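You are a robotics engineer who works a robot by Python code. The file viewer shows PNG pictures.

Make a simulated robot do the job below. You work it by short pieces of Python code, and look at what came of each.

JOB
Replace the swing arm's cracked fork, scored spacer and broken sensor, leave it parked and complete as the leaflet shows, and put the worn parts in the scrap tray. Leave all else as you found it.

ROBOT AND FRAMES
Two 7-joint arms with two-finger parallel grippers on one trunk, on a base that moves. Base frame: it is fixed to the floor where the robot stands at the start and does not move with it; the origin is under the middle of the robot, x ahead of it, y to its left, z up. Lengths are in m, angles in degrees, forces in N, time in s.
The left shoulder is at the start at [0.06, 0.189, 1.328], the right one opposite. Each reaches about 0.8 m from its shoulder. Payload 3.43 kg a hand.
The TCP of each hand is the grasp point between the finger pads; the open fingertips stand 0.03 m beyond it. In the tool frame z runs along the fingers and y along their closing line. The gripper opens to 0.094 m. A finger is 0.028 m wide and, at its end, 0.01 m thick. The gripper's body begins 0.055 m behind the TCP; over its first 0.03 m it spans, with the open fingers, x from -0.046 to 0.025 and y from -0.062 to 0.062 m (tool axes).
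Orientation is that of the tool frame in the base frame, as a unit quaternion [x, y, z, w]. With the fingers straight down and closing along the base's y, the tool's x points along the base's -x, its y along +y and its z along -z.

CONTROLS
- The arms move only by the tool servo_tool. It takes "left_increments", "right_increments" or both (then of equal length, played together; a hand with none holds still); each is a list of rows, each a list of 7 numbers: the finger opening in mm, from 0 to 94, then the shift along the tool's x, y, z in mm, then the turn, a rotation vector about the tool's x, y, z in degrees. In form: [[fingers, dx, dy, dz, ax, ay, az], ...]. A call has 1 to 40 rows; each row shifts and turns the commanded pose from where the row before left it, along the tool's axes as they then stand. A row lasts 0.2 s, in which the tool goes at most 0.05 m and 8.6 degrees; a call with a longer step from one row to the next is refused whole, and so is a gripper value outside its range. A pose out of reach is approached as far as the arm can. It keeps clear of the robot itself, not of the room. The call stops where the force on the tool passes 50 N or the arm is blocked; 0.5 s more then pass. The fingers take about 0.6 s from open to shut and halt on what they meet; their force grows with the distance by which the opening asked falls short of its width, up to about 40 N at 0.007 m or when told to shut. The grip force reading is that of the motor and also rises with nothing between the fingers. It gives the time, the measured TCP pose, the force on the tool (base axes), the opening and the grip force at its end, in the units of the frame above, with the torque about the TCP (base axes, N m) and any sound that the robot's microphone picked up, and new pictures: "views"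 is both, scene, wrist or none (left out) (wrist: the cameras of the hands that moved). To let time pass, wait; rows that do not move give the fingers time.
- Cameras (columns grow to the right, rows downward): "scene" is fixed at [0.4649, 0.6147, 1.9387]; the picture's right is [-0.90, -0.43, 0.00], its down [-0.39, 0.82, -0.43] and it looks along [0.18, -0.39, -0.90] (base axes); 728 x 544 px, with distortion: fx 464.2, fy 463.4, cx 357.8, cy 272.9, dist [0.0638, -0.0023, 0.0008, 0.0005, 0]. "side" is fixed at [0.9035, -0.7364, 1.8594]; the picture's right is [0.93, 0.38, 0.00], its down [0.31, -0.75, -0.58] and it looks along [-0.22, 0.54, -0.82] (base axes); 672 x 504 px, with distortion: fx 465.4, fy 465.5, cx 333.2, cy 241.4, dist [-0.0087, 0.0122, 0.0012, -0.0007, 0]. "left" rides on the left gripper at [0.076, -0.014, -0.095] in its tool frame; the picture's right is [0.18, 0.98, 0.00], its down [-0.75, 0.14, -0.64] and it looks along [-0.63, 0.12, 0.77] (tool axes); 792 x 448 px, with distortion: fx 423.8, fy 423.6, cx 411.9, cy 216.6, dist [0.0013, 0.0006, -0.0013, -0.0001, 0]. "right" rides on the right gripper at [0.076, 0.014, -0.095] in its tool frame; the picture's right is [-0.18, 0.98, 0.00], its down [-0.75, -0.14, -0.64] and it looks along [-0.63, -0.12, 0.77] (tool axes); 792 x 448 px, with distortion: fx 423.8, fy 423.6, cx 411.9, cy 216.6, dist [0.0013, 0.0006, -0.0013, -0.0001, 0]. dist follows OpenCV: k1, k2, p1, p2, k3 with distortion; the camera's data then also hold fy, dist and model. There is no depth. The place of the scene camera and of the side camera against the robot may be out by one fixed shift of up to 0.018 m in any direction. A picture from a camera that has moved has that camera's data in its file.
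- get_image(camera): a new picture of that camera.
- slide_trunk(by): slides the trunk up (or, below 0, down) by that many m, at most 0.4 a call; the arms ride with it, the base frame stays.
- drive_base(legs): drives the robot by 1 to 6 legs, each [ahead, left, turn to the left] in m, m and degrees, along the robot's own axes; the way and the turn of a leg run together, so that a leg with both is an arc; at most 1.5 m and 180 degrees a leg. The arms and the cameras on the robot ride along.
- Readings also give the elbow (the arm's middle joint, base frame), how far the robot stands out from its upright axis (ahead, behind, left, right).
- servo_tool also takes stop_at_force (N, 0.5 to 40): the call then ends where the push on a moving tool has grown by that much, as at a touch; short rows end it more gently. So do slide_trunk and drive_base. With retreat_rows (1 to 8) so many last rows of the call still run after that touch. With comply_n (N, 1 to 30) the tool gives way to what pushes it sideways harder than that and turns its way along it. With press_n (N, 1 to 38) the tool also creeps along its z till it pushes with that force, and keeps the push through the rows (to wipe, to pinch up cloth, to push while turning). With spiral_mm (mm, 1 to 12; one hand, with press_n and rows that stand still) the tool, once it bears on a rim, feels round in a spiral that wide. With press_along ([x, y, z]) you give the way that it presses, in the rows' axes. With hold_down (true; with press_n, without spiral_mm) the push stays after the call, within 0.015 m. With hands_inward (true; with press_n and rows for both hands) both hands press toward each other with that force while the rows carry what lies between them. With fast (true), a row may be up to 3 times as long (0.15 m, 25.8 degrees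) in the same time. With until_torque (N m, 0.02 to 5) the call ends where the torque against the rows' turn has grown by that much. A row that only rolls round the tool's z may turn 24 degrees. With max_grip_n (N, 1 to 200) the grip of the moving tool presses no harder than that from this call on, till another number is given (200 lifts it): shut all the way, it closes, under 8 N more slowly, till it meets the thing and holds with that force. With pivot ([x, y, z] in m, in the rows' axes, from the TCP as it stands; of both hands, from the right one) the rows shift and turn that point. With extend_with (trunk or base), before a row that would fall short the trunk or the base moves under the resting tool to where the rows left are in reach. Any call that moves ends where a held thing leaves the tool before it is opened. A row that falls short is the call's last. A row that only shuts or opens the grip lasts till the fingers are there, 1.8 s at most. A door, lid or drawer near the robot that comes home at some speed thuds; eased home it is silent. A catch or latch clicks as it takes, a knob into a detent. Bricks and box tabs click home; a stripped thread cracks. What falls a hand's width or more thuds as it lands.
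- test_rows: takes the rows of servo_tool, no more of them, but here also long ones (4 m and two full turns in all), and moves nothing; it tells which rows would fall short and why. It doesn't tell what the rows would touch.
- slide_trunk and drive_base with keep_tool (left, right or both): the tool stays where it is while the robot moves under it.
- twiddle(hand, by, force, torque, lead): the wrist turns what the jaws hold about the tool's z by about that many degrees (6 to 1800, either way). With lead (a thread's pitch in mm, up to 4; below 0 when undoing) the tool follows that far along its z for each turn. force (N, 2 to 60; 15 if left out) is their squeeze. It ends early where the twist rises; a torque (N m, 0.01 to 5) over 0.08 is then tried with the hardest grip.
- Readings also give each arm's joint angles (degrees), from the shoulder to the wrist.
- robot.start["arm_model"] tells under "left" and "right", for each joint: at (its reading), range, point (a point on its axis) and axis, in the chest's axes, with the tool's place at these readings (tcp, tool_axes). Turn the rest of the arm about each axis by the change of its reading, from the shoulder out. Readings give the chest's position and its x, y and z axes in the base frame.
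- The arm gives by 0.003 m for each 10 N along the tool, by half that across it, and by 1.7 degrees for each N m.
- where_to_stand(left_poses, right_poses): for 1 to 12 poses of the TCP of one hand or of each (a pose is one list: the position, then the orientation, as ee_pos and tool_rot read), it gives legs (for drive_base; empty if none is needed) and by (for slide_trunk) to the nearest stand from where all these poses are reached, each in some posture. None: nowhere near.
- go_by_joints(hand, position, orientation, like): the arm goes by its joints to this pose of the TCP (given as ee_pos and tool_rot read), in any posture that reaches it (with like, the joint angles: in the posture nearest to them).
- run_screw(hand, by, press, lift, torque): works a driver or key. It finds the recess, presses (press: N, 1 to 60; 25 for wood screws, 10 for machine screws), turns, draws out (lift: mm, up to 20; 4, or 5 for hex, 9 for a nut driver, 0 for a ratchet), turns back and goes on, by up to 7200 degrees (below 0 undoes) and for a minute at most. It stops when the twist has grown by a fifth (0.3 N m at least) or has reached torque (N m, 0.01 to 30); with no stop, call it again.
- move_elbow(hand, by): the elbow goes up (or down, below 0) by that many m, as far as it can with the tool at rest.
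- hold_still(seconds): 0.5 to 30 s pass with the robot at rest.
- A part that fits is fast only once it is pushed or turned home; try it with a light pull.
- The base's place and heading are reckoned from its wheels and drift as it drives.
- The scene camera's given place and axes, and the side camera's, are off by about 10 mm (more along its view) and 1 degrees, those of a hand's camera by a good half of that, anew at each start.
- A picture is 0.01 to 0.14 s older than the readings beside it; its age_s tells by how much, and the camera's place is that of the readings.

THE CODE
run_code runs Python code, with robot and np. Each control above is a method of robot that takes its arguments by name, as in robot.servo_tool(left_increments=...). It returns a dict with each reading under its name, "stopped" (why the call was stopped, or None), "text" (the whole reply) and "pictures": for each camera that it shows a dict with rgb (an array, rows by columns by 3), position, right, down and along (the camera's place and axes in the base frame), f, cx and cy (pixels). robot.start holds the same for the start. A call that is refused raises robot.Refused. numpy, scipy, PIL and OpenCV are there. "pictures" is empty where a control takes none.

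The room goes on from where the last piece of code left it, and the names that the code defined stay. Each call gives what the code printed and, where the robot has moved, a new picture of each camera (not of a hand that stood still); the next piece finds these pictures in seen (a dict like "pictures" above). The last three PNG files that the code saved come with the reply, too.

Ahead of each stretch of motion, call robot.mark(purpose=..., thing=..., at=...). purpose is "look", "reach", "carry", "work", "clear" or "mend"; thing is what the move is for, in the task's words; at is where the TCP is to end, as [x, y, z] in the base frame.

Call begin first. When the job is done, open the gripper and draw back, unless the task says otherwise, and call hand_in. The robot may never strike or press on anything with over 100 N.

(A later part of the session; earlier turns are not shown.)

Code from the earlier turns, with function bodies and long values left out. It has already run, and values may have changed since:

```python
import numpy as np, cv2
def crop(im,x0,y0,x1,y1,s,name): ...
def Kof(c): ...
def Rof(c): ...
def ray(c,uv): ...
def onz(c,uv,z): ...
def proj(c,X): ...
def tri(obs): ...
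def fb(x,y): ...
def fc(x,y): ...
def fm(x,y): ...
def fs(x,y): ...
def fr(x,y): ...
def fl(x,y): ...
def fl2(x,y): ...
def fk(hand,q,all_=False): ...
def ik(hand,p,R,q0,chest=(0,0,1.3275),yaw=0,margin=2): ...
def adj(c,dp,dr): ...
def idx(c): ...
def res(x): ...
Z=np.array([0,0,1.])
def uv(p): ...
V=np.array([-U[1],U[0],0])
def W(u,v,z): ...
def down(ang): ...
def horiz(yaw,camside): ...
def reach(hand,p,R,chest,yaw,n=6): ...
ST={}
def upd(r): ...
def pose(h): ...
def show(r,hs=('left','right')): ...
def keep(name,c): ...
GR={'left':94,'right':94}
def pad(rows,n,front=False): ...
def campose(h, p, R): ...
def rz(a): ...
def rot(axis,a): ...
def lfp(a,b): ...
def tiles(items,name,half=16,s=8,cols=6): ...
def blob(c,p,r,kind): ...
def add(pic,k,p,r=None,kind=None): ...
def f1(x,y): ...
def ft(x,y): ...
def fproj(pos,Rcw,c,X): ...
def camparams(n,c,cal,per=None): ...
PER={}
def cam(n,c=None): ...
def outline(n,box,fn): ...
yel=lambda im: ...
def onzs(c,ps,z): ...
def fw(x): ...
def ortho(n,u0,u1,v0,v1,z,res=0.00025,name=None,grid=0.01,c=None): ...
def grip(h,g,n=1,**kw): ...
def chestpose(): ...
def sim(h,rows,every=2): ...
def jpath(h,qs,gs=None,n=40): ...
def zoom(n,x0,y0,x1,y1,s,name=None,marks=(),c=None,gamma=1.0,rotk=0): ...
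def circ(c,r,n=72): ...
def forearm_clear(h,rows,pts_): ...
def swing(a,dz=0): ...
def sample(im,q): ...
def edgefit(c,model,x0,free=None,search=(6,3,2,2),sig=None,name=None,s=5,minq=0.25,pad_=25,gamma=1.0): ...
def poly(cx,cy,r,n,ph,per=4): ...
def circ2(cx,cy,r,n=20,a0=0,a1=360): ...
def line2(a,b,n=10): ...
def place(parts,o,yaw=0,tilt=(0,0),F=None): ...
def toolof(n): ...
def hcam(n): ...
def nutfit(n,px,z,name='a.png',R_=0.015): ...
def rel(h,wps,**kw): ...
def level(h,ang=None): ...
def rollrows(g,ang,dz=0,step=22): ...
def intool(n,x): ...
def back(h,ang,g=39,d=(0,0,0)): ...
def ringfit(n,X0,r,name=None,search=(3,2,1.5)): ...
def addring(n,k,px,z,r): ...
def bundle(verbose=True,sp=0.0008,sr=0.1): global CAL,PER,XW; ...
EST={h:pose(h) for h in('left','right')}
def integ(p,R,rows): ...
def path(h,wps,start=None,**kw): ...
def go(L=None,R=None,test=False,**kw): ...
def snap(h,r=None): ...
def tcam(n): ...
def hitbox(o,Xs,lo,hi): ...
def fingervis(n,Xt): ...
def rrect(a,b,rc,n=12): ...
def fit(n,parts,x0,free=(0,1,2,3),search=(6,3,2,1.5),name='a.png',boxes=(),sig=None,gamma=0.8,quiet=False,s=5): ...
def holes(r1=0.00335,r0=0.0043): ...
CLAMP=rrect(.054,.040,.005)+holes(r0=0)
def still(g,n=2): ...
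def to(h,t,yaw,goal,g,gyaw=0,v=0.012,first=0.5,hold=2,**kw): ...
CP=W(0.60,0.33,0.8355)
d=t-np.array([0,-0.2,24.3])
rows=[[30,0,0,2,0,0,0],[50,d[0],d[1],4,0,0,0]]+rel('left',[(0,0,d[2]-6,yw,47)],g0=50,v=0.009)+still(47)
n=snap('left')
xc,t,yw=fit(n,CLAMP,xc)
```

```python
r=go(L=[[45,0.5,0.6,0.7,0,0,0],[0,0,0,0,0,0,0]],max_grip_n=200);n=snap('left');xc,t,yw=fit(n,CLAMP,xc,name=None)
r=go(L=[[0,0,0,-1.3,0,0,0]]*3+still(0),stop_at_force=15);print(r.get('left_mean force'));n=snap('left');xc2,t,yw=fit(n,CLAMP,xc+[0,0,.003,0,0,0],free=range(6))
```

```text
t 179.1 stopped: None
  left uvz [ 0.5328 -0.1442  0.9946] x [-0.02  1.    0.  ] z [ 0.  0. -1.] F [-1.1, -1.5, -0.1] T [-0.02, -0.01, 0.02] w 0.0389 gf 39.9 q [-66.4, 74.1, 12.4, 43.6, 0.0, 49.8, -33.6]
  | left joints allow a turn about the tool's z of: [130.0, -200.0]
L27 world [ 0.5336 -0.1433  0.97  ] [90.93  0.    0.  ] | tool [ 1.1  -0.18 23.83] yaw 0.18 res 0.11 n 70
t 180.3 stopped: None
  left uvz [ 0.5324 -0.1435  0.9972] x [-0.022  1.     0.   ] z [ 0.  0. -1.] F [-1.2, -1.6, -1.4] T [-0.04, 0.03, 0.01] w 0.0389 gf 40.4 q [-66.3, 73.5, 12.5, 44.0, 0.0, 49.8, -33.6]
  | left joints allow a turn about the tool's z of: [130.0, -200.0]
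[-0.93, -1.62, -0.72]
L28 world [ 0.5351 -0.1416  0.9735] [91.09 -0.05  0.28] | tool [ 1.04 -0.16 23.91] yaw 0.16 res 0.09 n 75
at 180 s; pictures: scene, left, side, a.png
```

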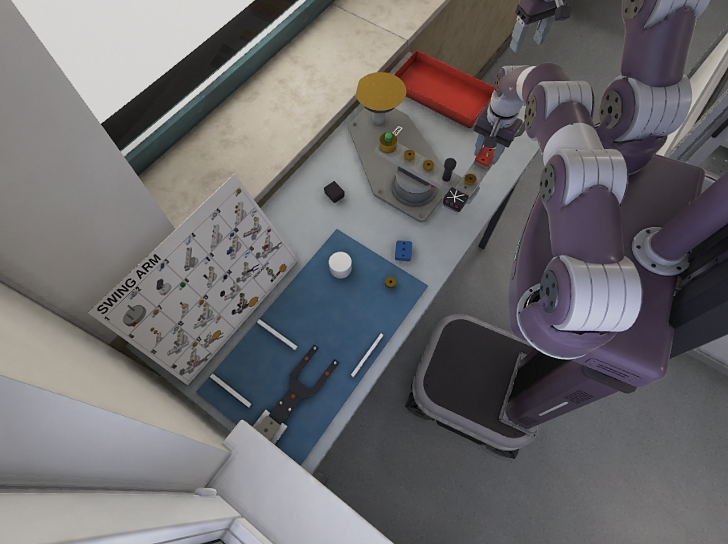

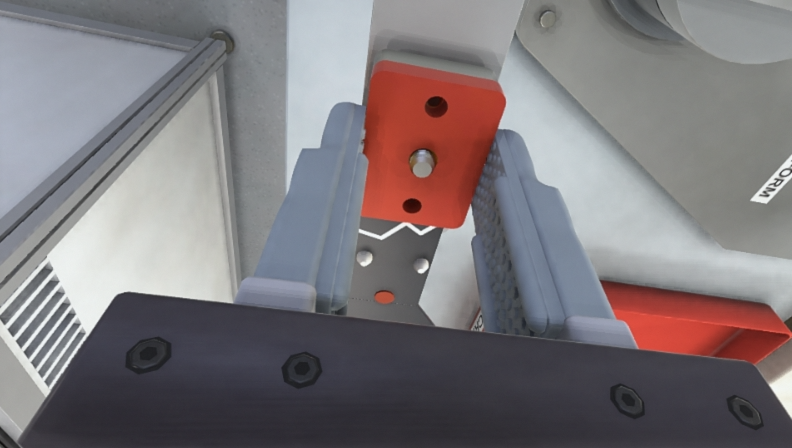

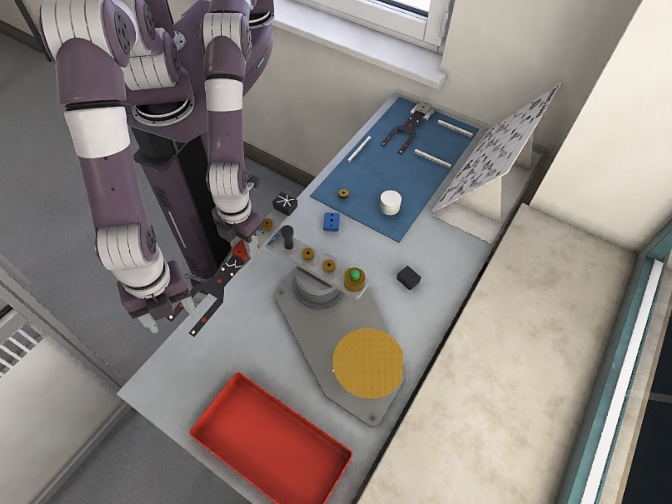

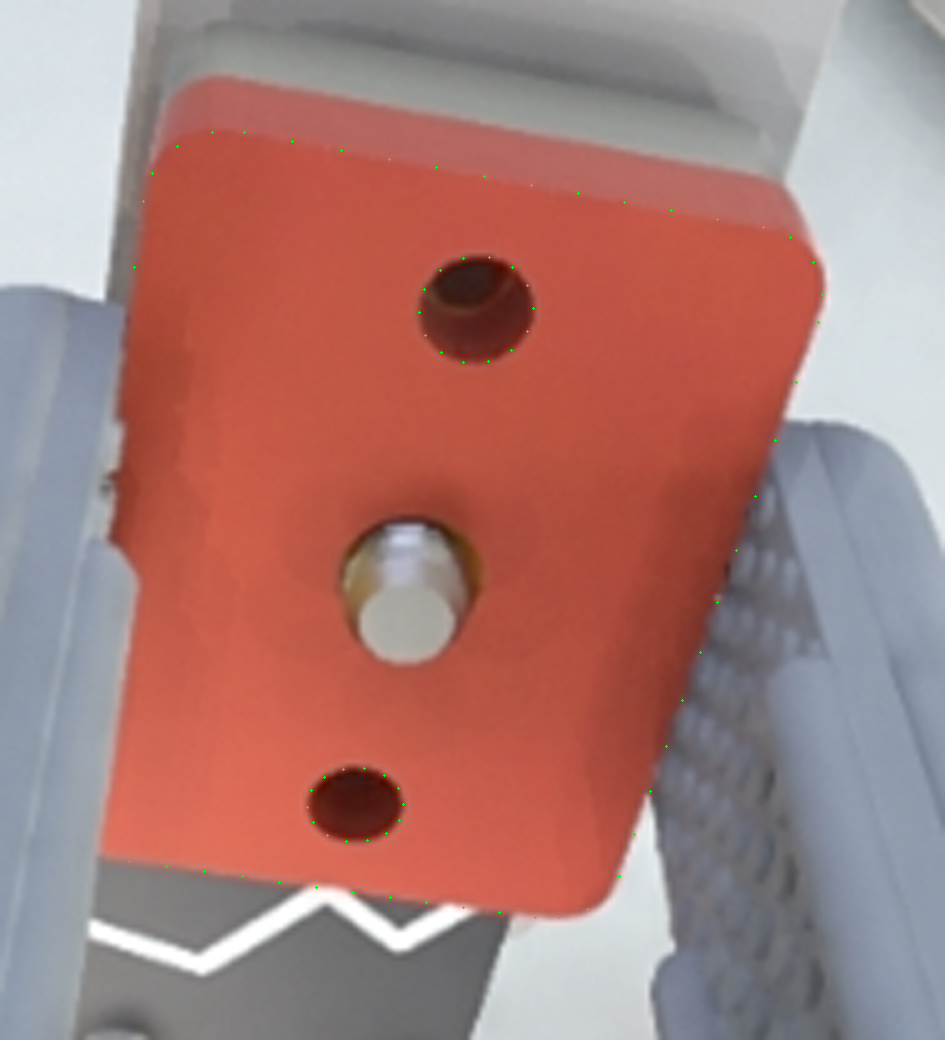

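```python
CLAMP_T=(t,yw)
r=go(L=[[0,0.1,0.0,-2,0,0,0]]*7+[[0,0,0,-4,0,0,0]]*3+still(0,1),stop_at_force=5);n=snap('left');p,R=toolof(n)
xc2,t,yw=fit(n,CLAMP,[*uv(p+R@CLAMP_T[0]/1000),91],free=range(6))
```

```text
t 182.7 stopped: None
  left uvz [ 0.5349 -0.1425  1.0224] x [-0.022  1.     0.   ] z [ 0.  0. -1.] F [-0.5, -0.3, -1.2] T [0.0, -0.01, -0.02] w 0.0389 gf 40.2 q [-66.3, 68.9, 13.3, 47.0, 0.0, 50.5, -33.6]
  | left joints allow a turn about the tool's z of: [130.0, -200.0]
L29 world [ 0.5344 -0.1411  0.9994] [91.01 -0.03  0.31] | tool [ 1.18 -0.16 23.74] yaw 0.17 res 0.18 n 71
at 183 s; pictures: scene, left, side, a.png
```

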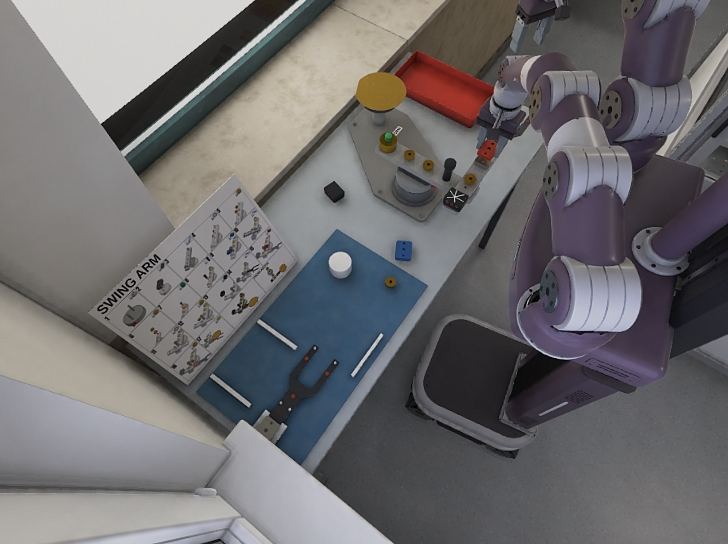

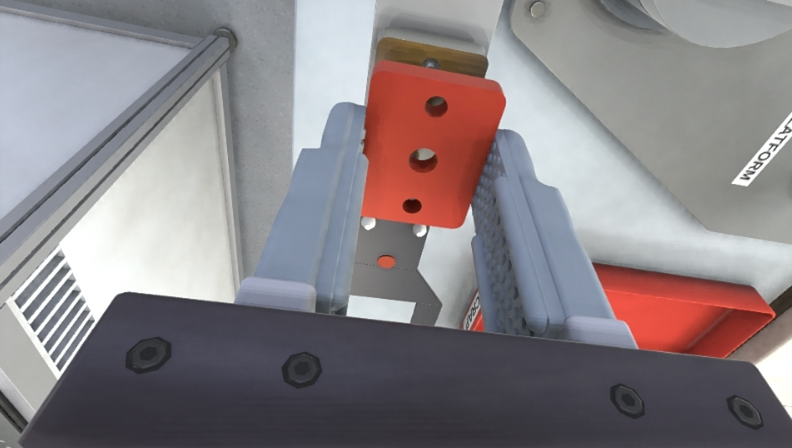

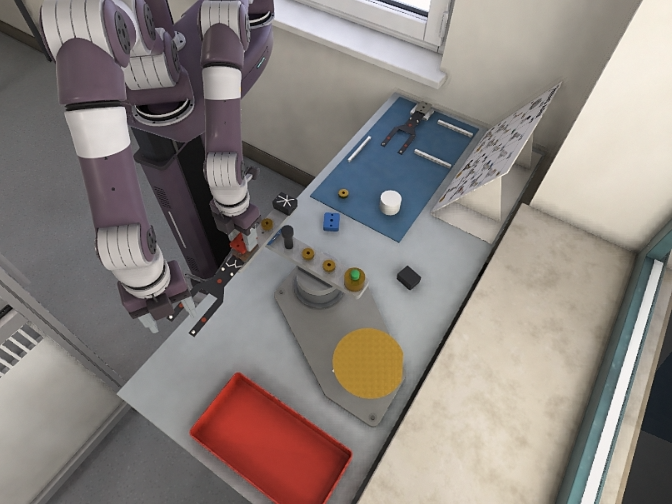

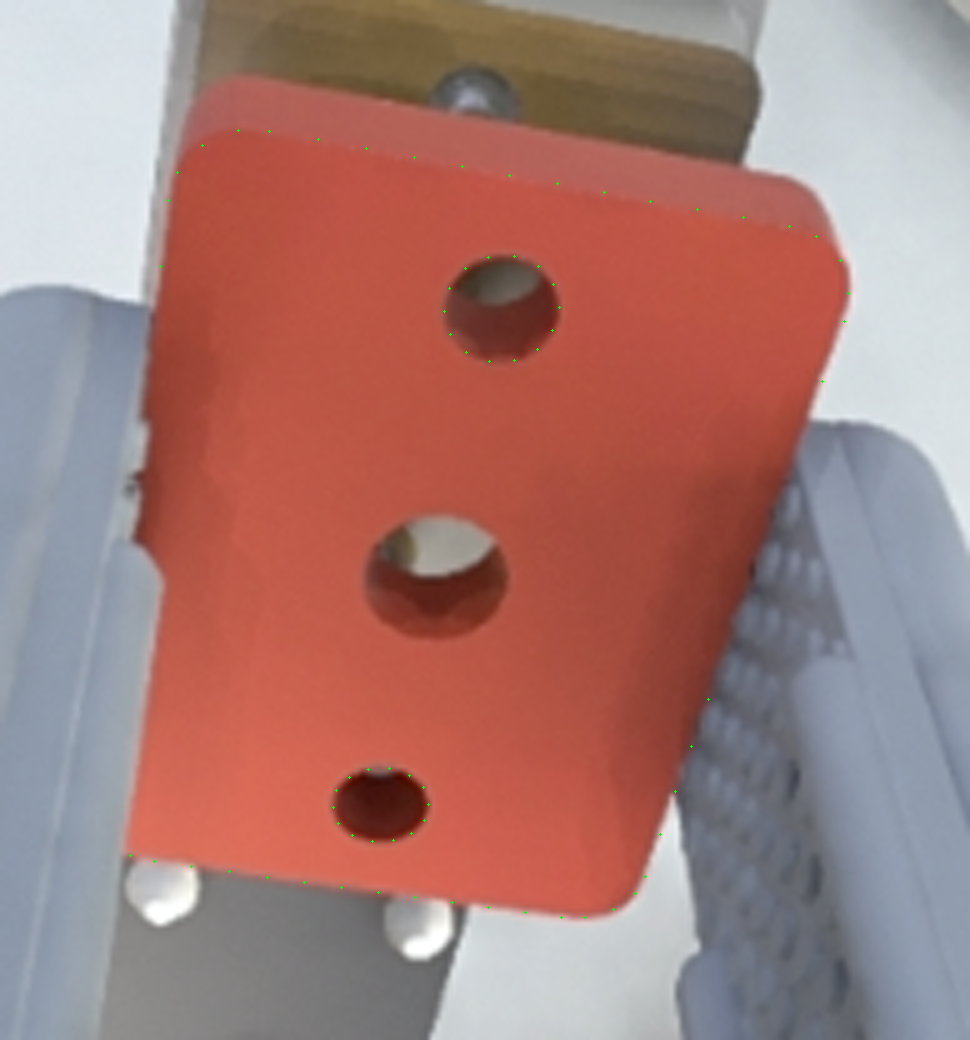

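```python
CLAMP_UP=(n,EST['left'])
CP=W(0.585,0.335,0.8365)
rows=path('left',[(W(0.535,-0.11,1.04),down(96),None),(W(0.56,0.14,1.03),down(130),None),(CP+Z*0.06,down(160),None),(CP+Z*0.004,None,None)],v=0.042,w=7.8,smooth=0.04)
t=go(L=rows,test=True)
robot.mark(purpose='carry',thing='clamp plate',at=CP.tolist())
r=go(L=rows)
r=go(L=[[0,0,0,1.5,0,0,0]]*7,stop_at_force=3);n=snap('left');CLAMP_DOWN=EST['left']
```

```text
16 rows: every row is in reach
t 186.3 stopped: None
  left uvz [0.5844 0.3364 0.8421] x [-0.939  0.344 -0.007] z [ 0.008  0.001 -1.   ] F [-0.1, -0.2, 0.2] T [0.01, 0.0, -0.02] w 0.0389 gf 39.9 q [-6.1, 67.9, 38.9, 65.3, -0.3, 7.4, -24.8]
  | left joints allow a turn about the tool's z of: [140.0, -200.0]
t 188.0 stopped: stopped in row 6 (left hand): the force on the tool changed by as much as was asked; the commanded pose now lies on the row's line, as far along as the tool got
  left uvz [0.5864 0.3348 0.8355] x [-0.939  0.344 -0.005] z [ 0.006  0.004 -1.   ] F [0.1, -0.1, -0.1] T [-0.01, -0.01, 0.03] w 0.0389 gf 40.1 q [-6.2, 69.3, 38.5, 64.1, -0.2, 7.7, -24.8]
  | left joints allow a turn about the tool's z of: [140.0, -200.0]
  | stopped in row 6 (left hand): the force on the tool changed by as much as was asked; the commanded pose now lies on the row's line, as far along as the tool got
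at 188 s; pictures: scene, left, side
```

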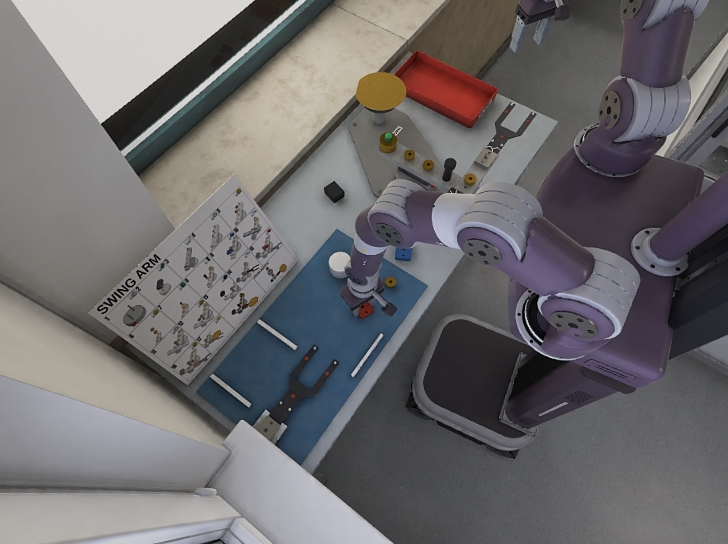

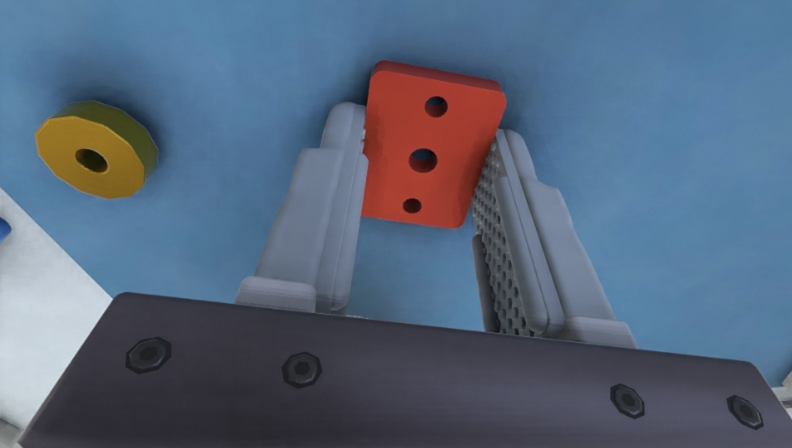

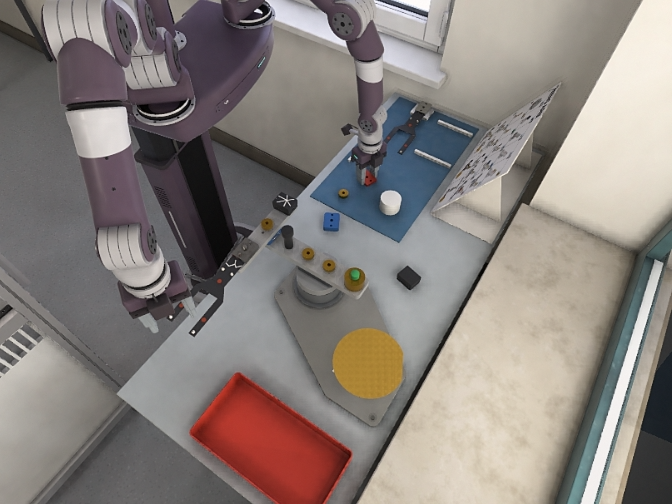

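```python
p,R=EST['left'];tg=W(0.56,0.27,1.04)
robot.mark(purpose='clear',thing='clamp plate',at=tg.tolist())
r=go(L=[[50,0,0,0,0,0,0]]+path('left',[(p+Z*0.05,None,50),(tg,down(140),44)],g0=50))
EST['right']=pose('right')
tg=W(0.5337,-0.1437,1.008)
rows=path('right',[(tg+W(0.003,-0.02,0.03),down(91.2),52),(tg,None,52)],v=0.04,smooth=0.03)+still(52)
t=go(R=rows,test=True)
robot.mark(purpose='reach',thing='cracked fork',at=(tg-Z*0.023).tolist())
r=go(R=rows);n=snap('right');xr,t,yw=fit(n,CLAMP,[0.5337,-0.1437,0.9646,91.2])
```

```text
t 190.5 stopped: None
  left uvz [0.5583 0.2705 1.0395] x [-0.768  0.64  -0.001] z [ 0.002  0.001 -1.   ] F [-0.2, -0.5, -0.5] T [0.0, -0.03, -0.06] w 0.0442 gf 0.0 q [-17.0, 27.0, 41.2, 96.9, 0.0, 14.6, -34.0]
  | left joints allow a turn about the tool's z of: [130.0, -200.0]
13 rows: every row is in reach
t 193.6 stopped: None
  right uvz [ 0.5344 -0.144   1.0085] x [-0.022  1.     0.003] z [-0.003  0.003 -1.   ] F [-0.4, 0.0, 0.5] T [0.0, 0.0, -0.02] w 0.0518 gf 0.1 q [29.2, 19.1, 52.1, 108.3, 7.3, 0.4, 63.4]
  | right joints allow a turn about the tool's z of: [260.0, -360.0]
R9 world [ 0.5342 -0.1451  0.9603] [91.18  0.    0.  ] | tool [-2.07 -0.56 48.65] yaw 0.15 res 0.33 n 88
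at 194 s; pictures: scene, right, left, side, a.png
```

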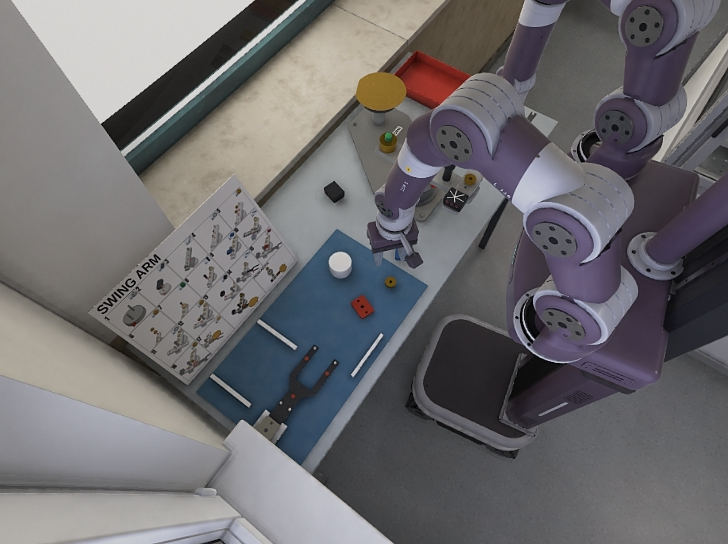

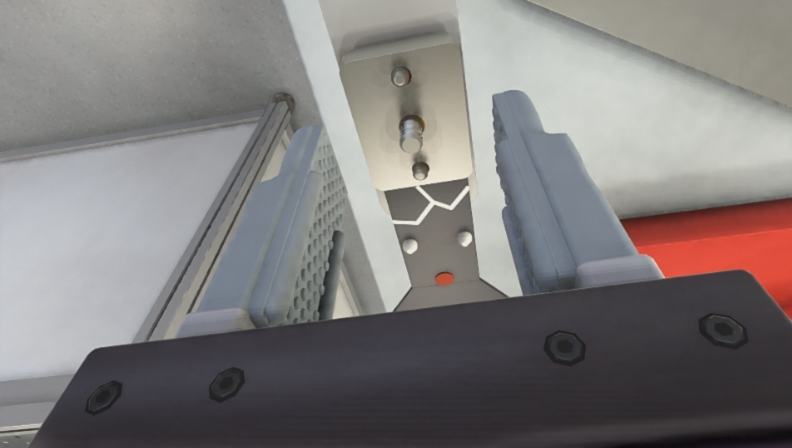

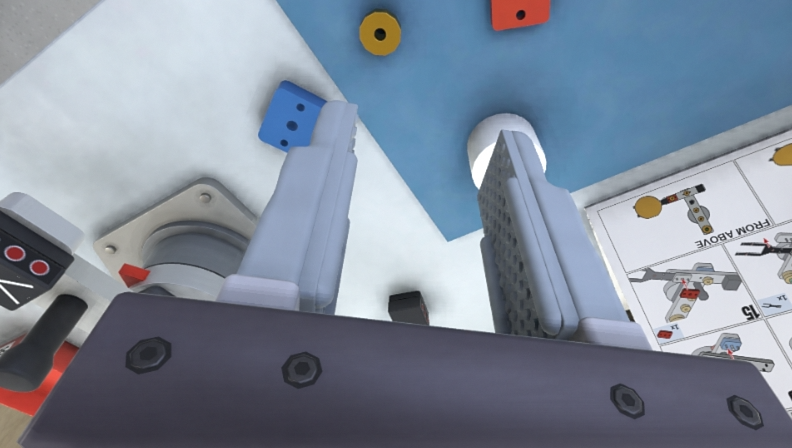

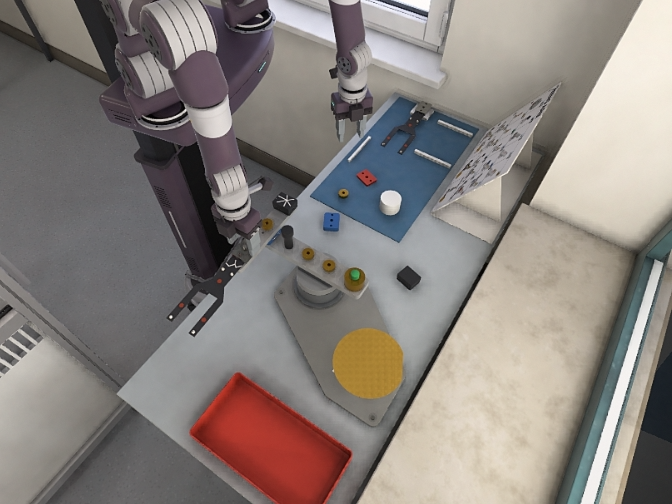

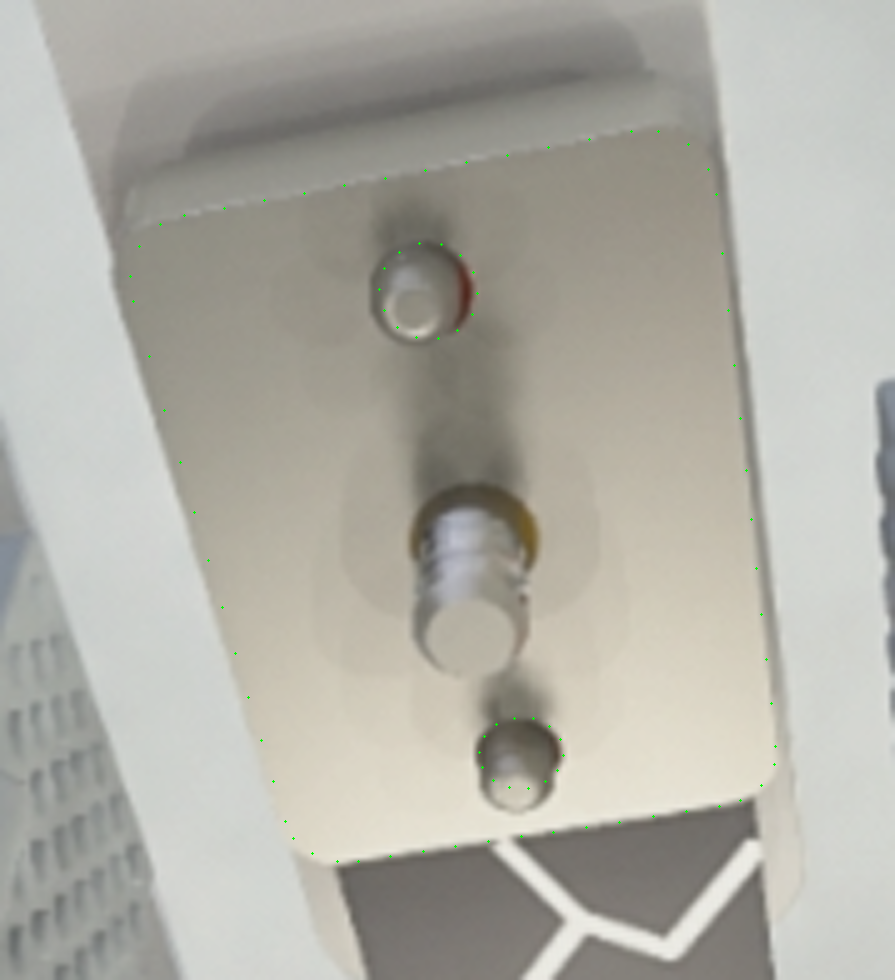

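```python
c=hcam(n)
def m(x): return place(rrect(x[4],x[5],.004)+[(circ2(-.019,0,.00335,8,-80,80),0),(circ2(.019,0,.00335,8,-80,80),0),(circ2(0,0,.0047,8,-80,80),0)],x[:3],x[3])
x,e=edgefit(c,m,[0.5338,-0.1435,0.9646,91.2,.052,.04],free=[0,1,3,4,5],search=(4,2,1.5),name='a.png');print(x,e)
x,e=edgefit(c,m,x,search=(2,1.5));print(x,e)
ortho(n,0.50,0.57,-0.26,-0.10,0.9646,res=0.00012,grid=0.005,c=c,name='b.png');
```

```text
[ 0.5341 -0.1429  0.9646 91.4288  0.0522  0.0397] 0.22279471443655482
[ 0.5339 -0.1445  0.9614 91.4387  0.0534  0.0406] 0.16430088467744322
at 194 s; pictures: a.png, b.png
```

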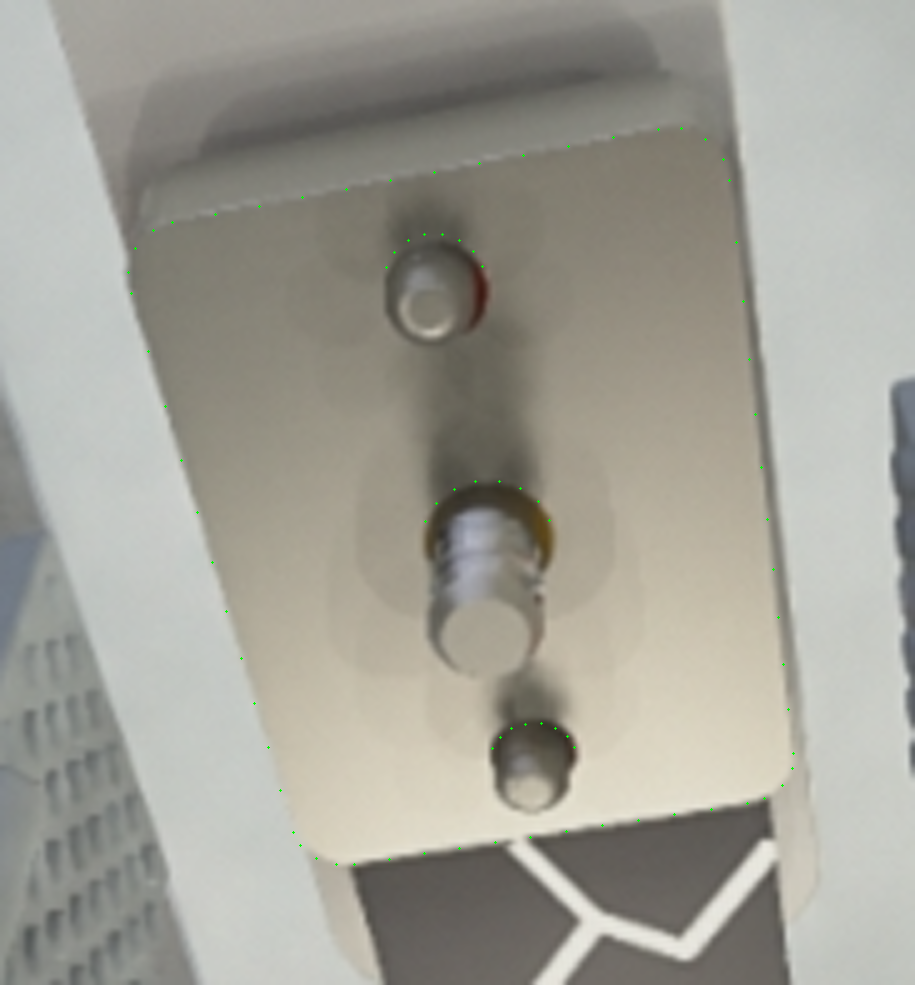

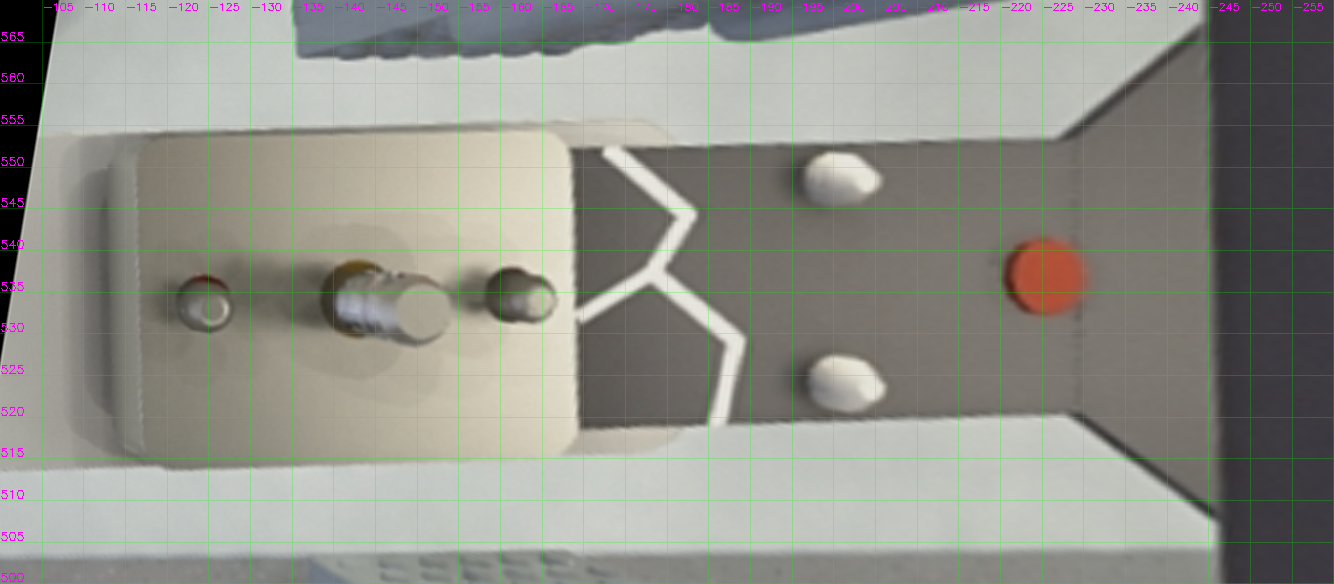

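```python
ROOT=rrect(.054,.040,.005)
r=to('right',t+[0.5,0,0],yw,(-2,0,22.6),47,hold=1);n=snap('right');xr,t,yw=fit(n,CLAMP,xr)
```

```text
t 195.5 stopped: None
  right uvz [ 0.5341 -0.1428  0.9843] x [-0.017  1.     0.003] z [-0.     0.003 -1.   ] F [0.2, -0.5, -0.1] T [0.01, 0.01, 0.02] w 0.0486 gf 0.1 q [28.7, 18.3, 63.9, 97.1, 6.8, 0.6, 64.6]
  | right joints allow a turn about the tool's z of: [260.0, -360.0]
R10 world [ 0.5349 -0.1428  0.9624] [91.19  0.    0.  ] | tool [-1.56 -1.6  20.01] yaw -0.22 res 0.31 n 88
at 195 s; pictures: scene, right, side, a.png
```

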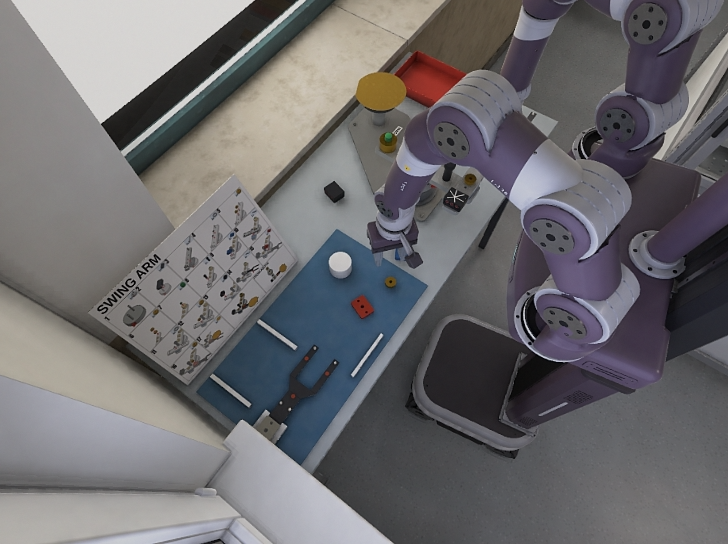

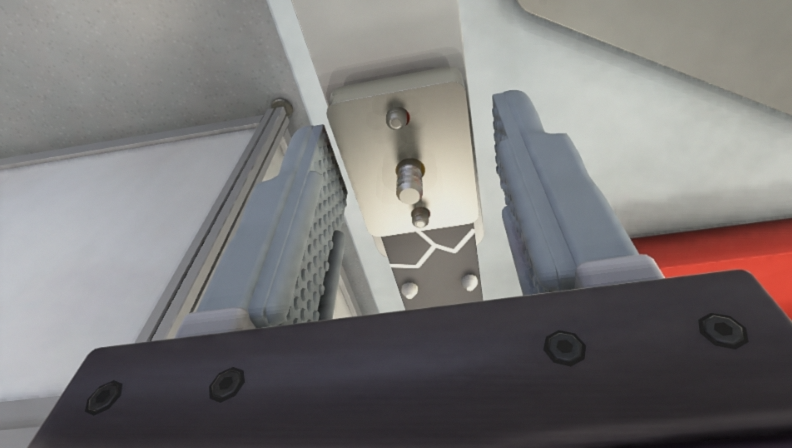

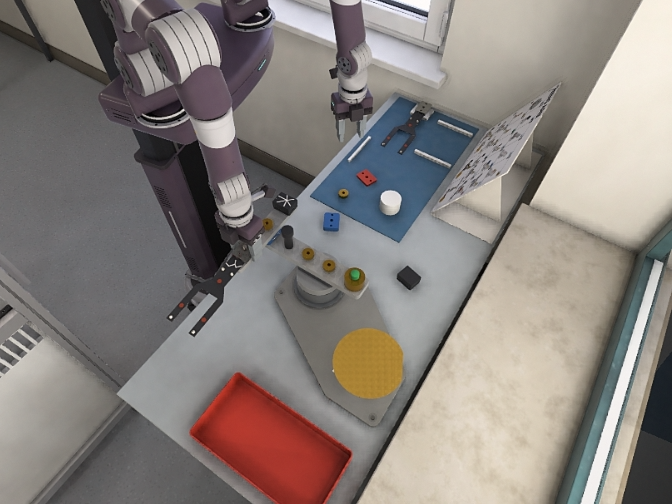

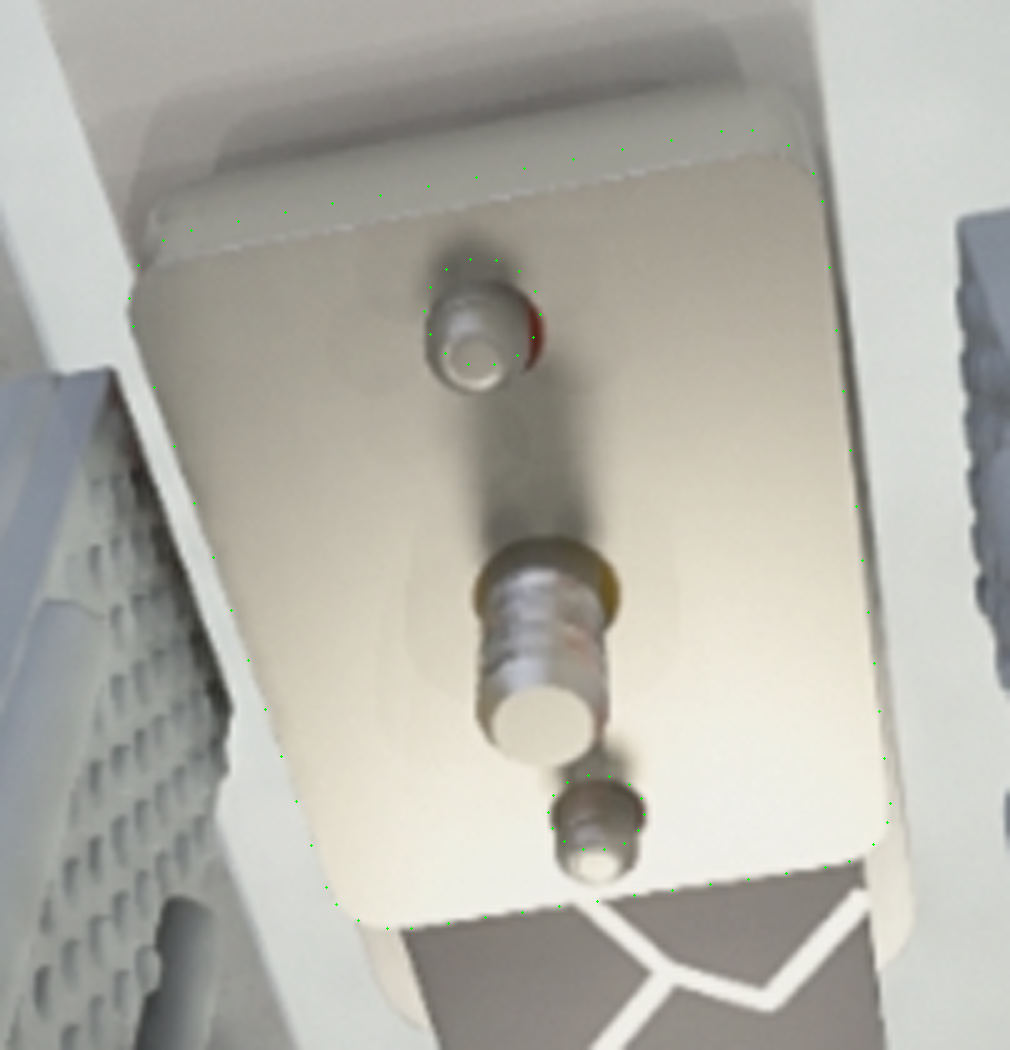

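```python
r=go(R=[[46,0,-1.3,0,0,0,0],[0,0,0,0,0,0,0]],max_grip_n=200)
if 0.037<ST['right_grip_width']<0.041:
    robot.mark(purpose='carry',thing='cracked fork',at=W(0.69,-0.41,0.845).tolist())
    r=go(R=[[0,0,0,-2,0,0,0]]*3+still(0),stop_at_force=8);print(r.get('right_mean force'))
n=snap('right');p,R=toolof(n);xr2,t,yw=fit(n,CLAMP,[*uv(p+R@np.array([-.0035,0,.0215])),91.2],free=range(6))
```

```text
t 196.4 stopped: None
  right uvz [ 0.5327 -0.1421  0.9835] x [-0.018  1.     0.002] z [-0.006  0.002 -1.   ] F [0.3, 1.0, -0.3] T [0.08, -0.04, 0.02] w 0.0394 gf 40.1 q [29.1, 17.7, 65.0, 96.4, 6.9, 1.1, 64.1]
  | right joints allow a turn about the tool's z of: [260.0, -360.0]
t 197.6 stopped: None
  right uvz [ 0.5337 -0.1435  0.9876] x [-0.018  1.     0.002] z [-0.006  0.002 -1.   ] F [0.1, 1.6, -2.1] T [0.1, -0.02, -0.03] w 0.0394 gf 40.3 q [29.1, 17.2, 63.9, 97.6, 6.8, 1.4, 64.2]
  | right joints allow a turn about the tool's z of: [260.0, -360.0]
[0.52, 1.3, -1.42]
R11 world [ 0.5345 -0.1439  0.968 ] [91.26  2.42 -0.17] | tool [-1.97  0.1  19.06] yaw -0.17 res 0.09 n 76
at 198 s; pictures: scene, right, side, a.png
```

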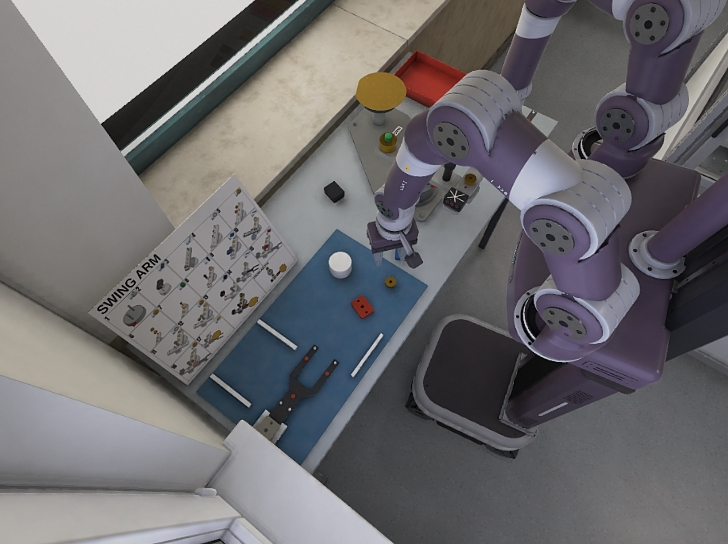

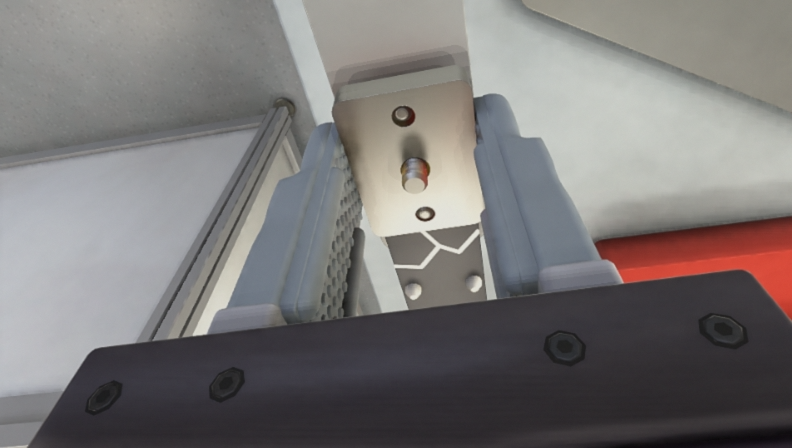

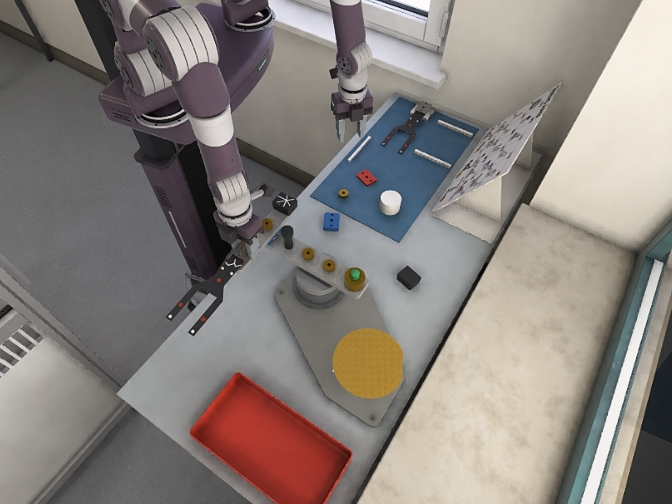

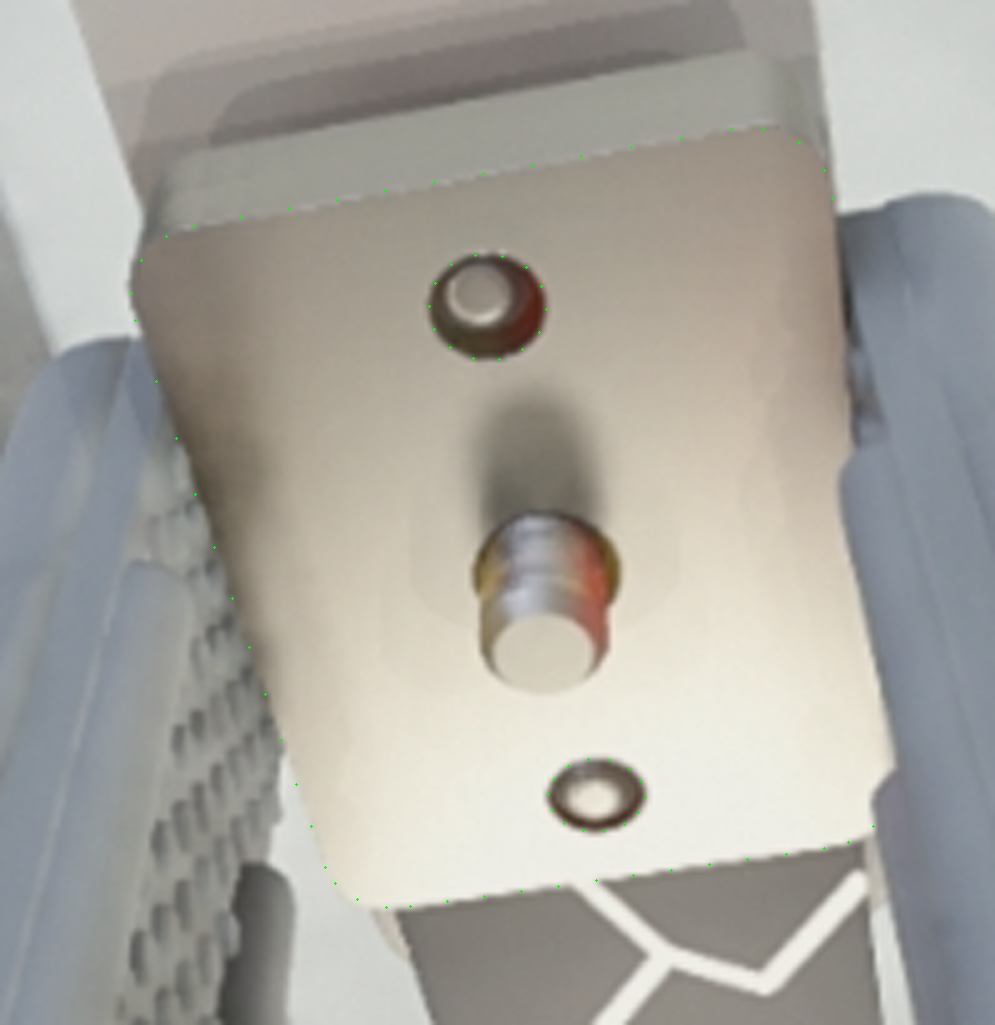

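```python
r=go(R=[[0,0,0,-2.5,0,0,0]]*4+[[0,0,0,-4.5,0,0,0]]*6,stop_at_force=8);n=snap('right')
for nn,pxs in (('R8',[(496,22),(360,150),(514,297)]),('sd4',[(238,374),(190,433),(352,452)]),('sc0',[(472,121),(497.5,90),(391,79),(416,51.5)])):
    print(nn,[np.round(uv(onz(cam(nn) if nn in PER or nn[0]=='s' else hcam(nn),p_,0.835)),3) for p_ in pxs])
ortho('sd4',0.60,1.0,-0.56,-0.30,0.835,res=0.0005,grid=0.02,name='a.png');
```

```text
t 200.0 stopped: None
  right uvz [ 0.5318 -0.1426  1.0261] x [-0.017  1.    -0.001] z [ 0.002 -0.001 -1.   ] F [0.2, 0.2, -1.6] T [0.06, 0.02, 0.03] w 0.0394 gf 39.8 q [29.2, 17.2, 52.3, 109.5, 0.8, 1.0, 70.1]
  | right joints allow a turn about the tool's z of: [260.0, -360.0]
R8 [array([ 0.657, -0.353,  0.835]), array([ 0.667, -0.509,  0.835]), array([ 0.939, -0.513,  0.835])]
sd4 [array([ 0.667, -0.356,  0.835]), array([ 0.666, -0.508,  0.835]), array([ 0.966, -0.352,  0.835])]
sc0 [array([ 0.664, -0.351,  0.835]), array([ 0.663, -0.507,  0.835]), array([ 0.966, -0.354,  0.835]), array([ 0.968, -0.504,  0.835])]
at 200 s; pictures: scene, right, side, a.png
```

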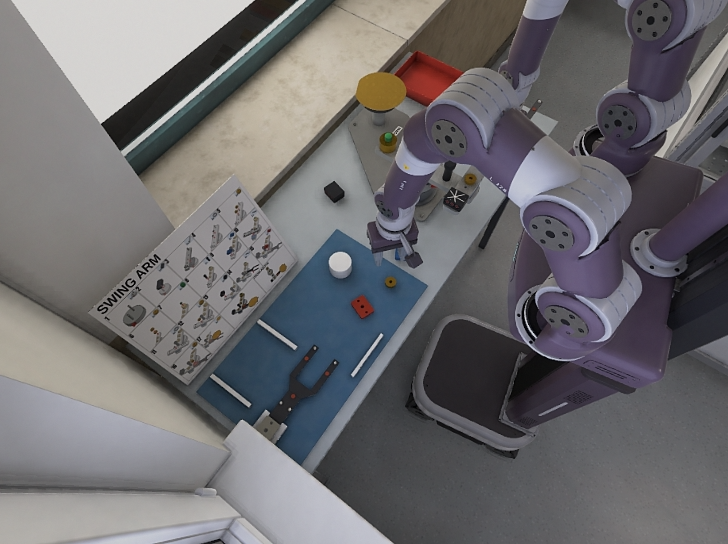

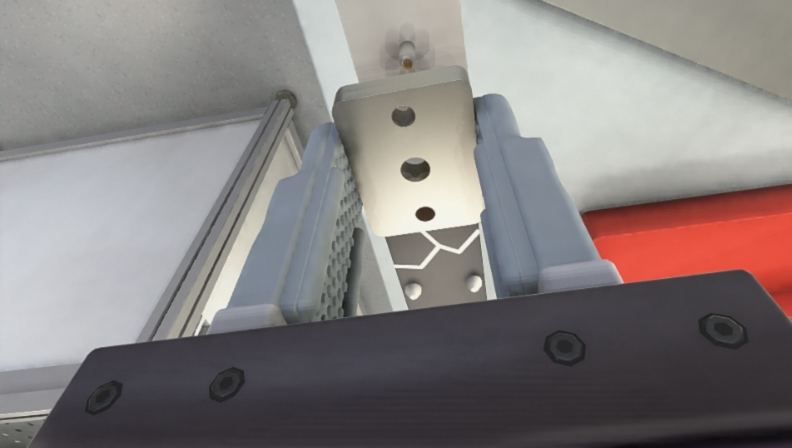

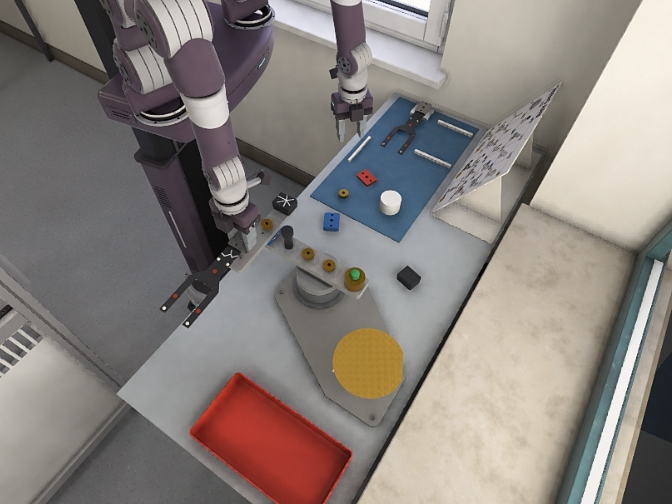

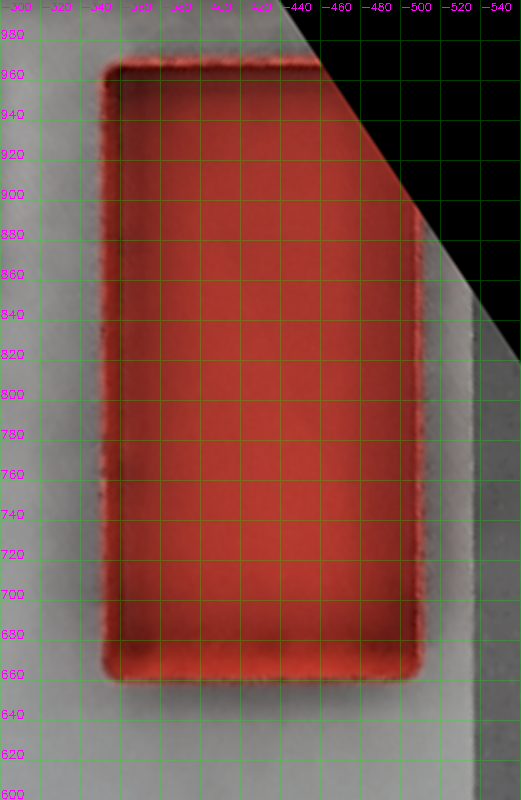

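```python
Rt=rot(V,-2.4)@down(178)
tg=W(0.706,-0.404,0.905)
rows=path('right',[(W(0.55,-0.19,1.03),down(103),None),(W(0.68,-0.385,0.98),Rt,None),(tg,None,None)],v=0.04,w=7.5,smooth=0.04)
t=go(R=rows,test=True)
if 'every row' in t['text']:
    r=go(R=rows,views='wrist')
    keep('sd5',robot.get_image(camera='side')['pictures']['side']);zoom('sd5',150,300,400,504,4,'a.png')
```

```text
16 rows: every row is in reach
t 203.6 stopped: None
  right uvz [ 0.7097 -0.4034  0.9049] x [-0.999  0.037 -0.04 ] z [ 0.04   0.001 -0.999] F [0.2, 0.3, -1.9] T [0.03, 0.03, -0.01] w 0.0394 gf 39.6 q [51.0, 87.6, 9.9, 38.3, 2.3, 42.2, -39.4]
  | right joints allow a turn about the tool's z of: [210.0, -130.0]
at 204 s; pictures: scene, right, side, a.png
```

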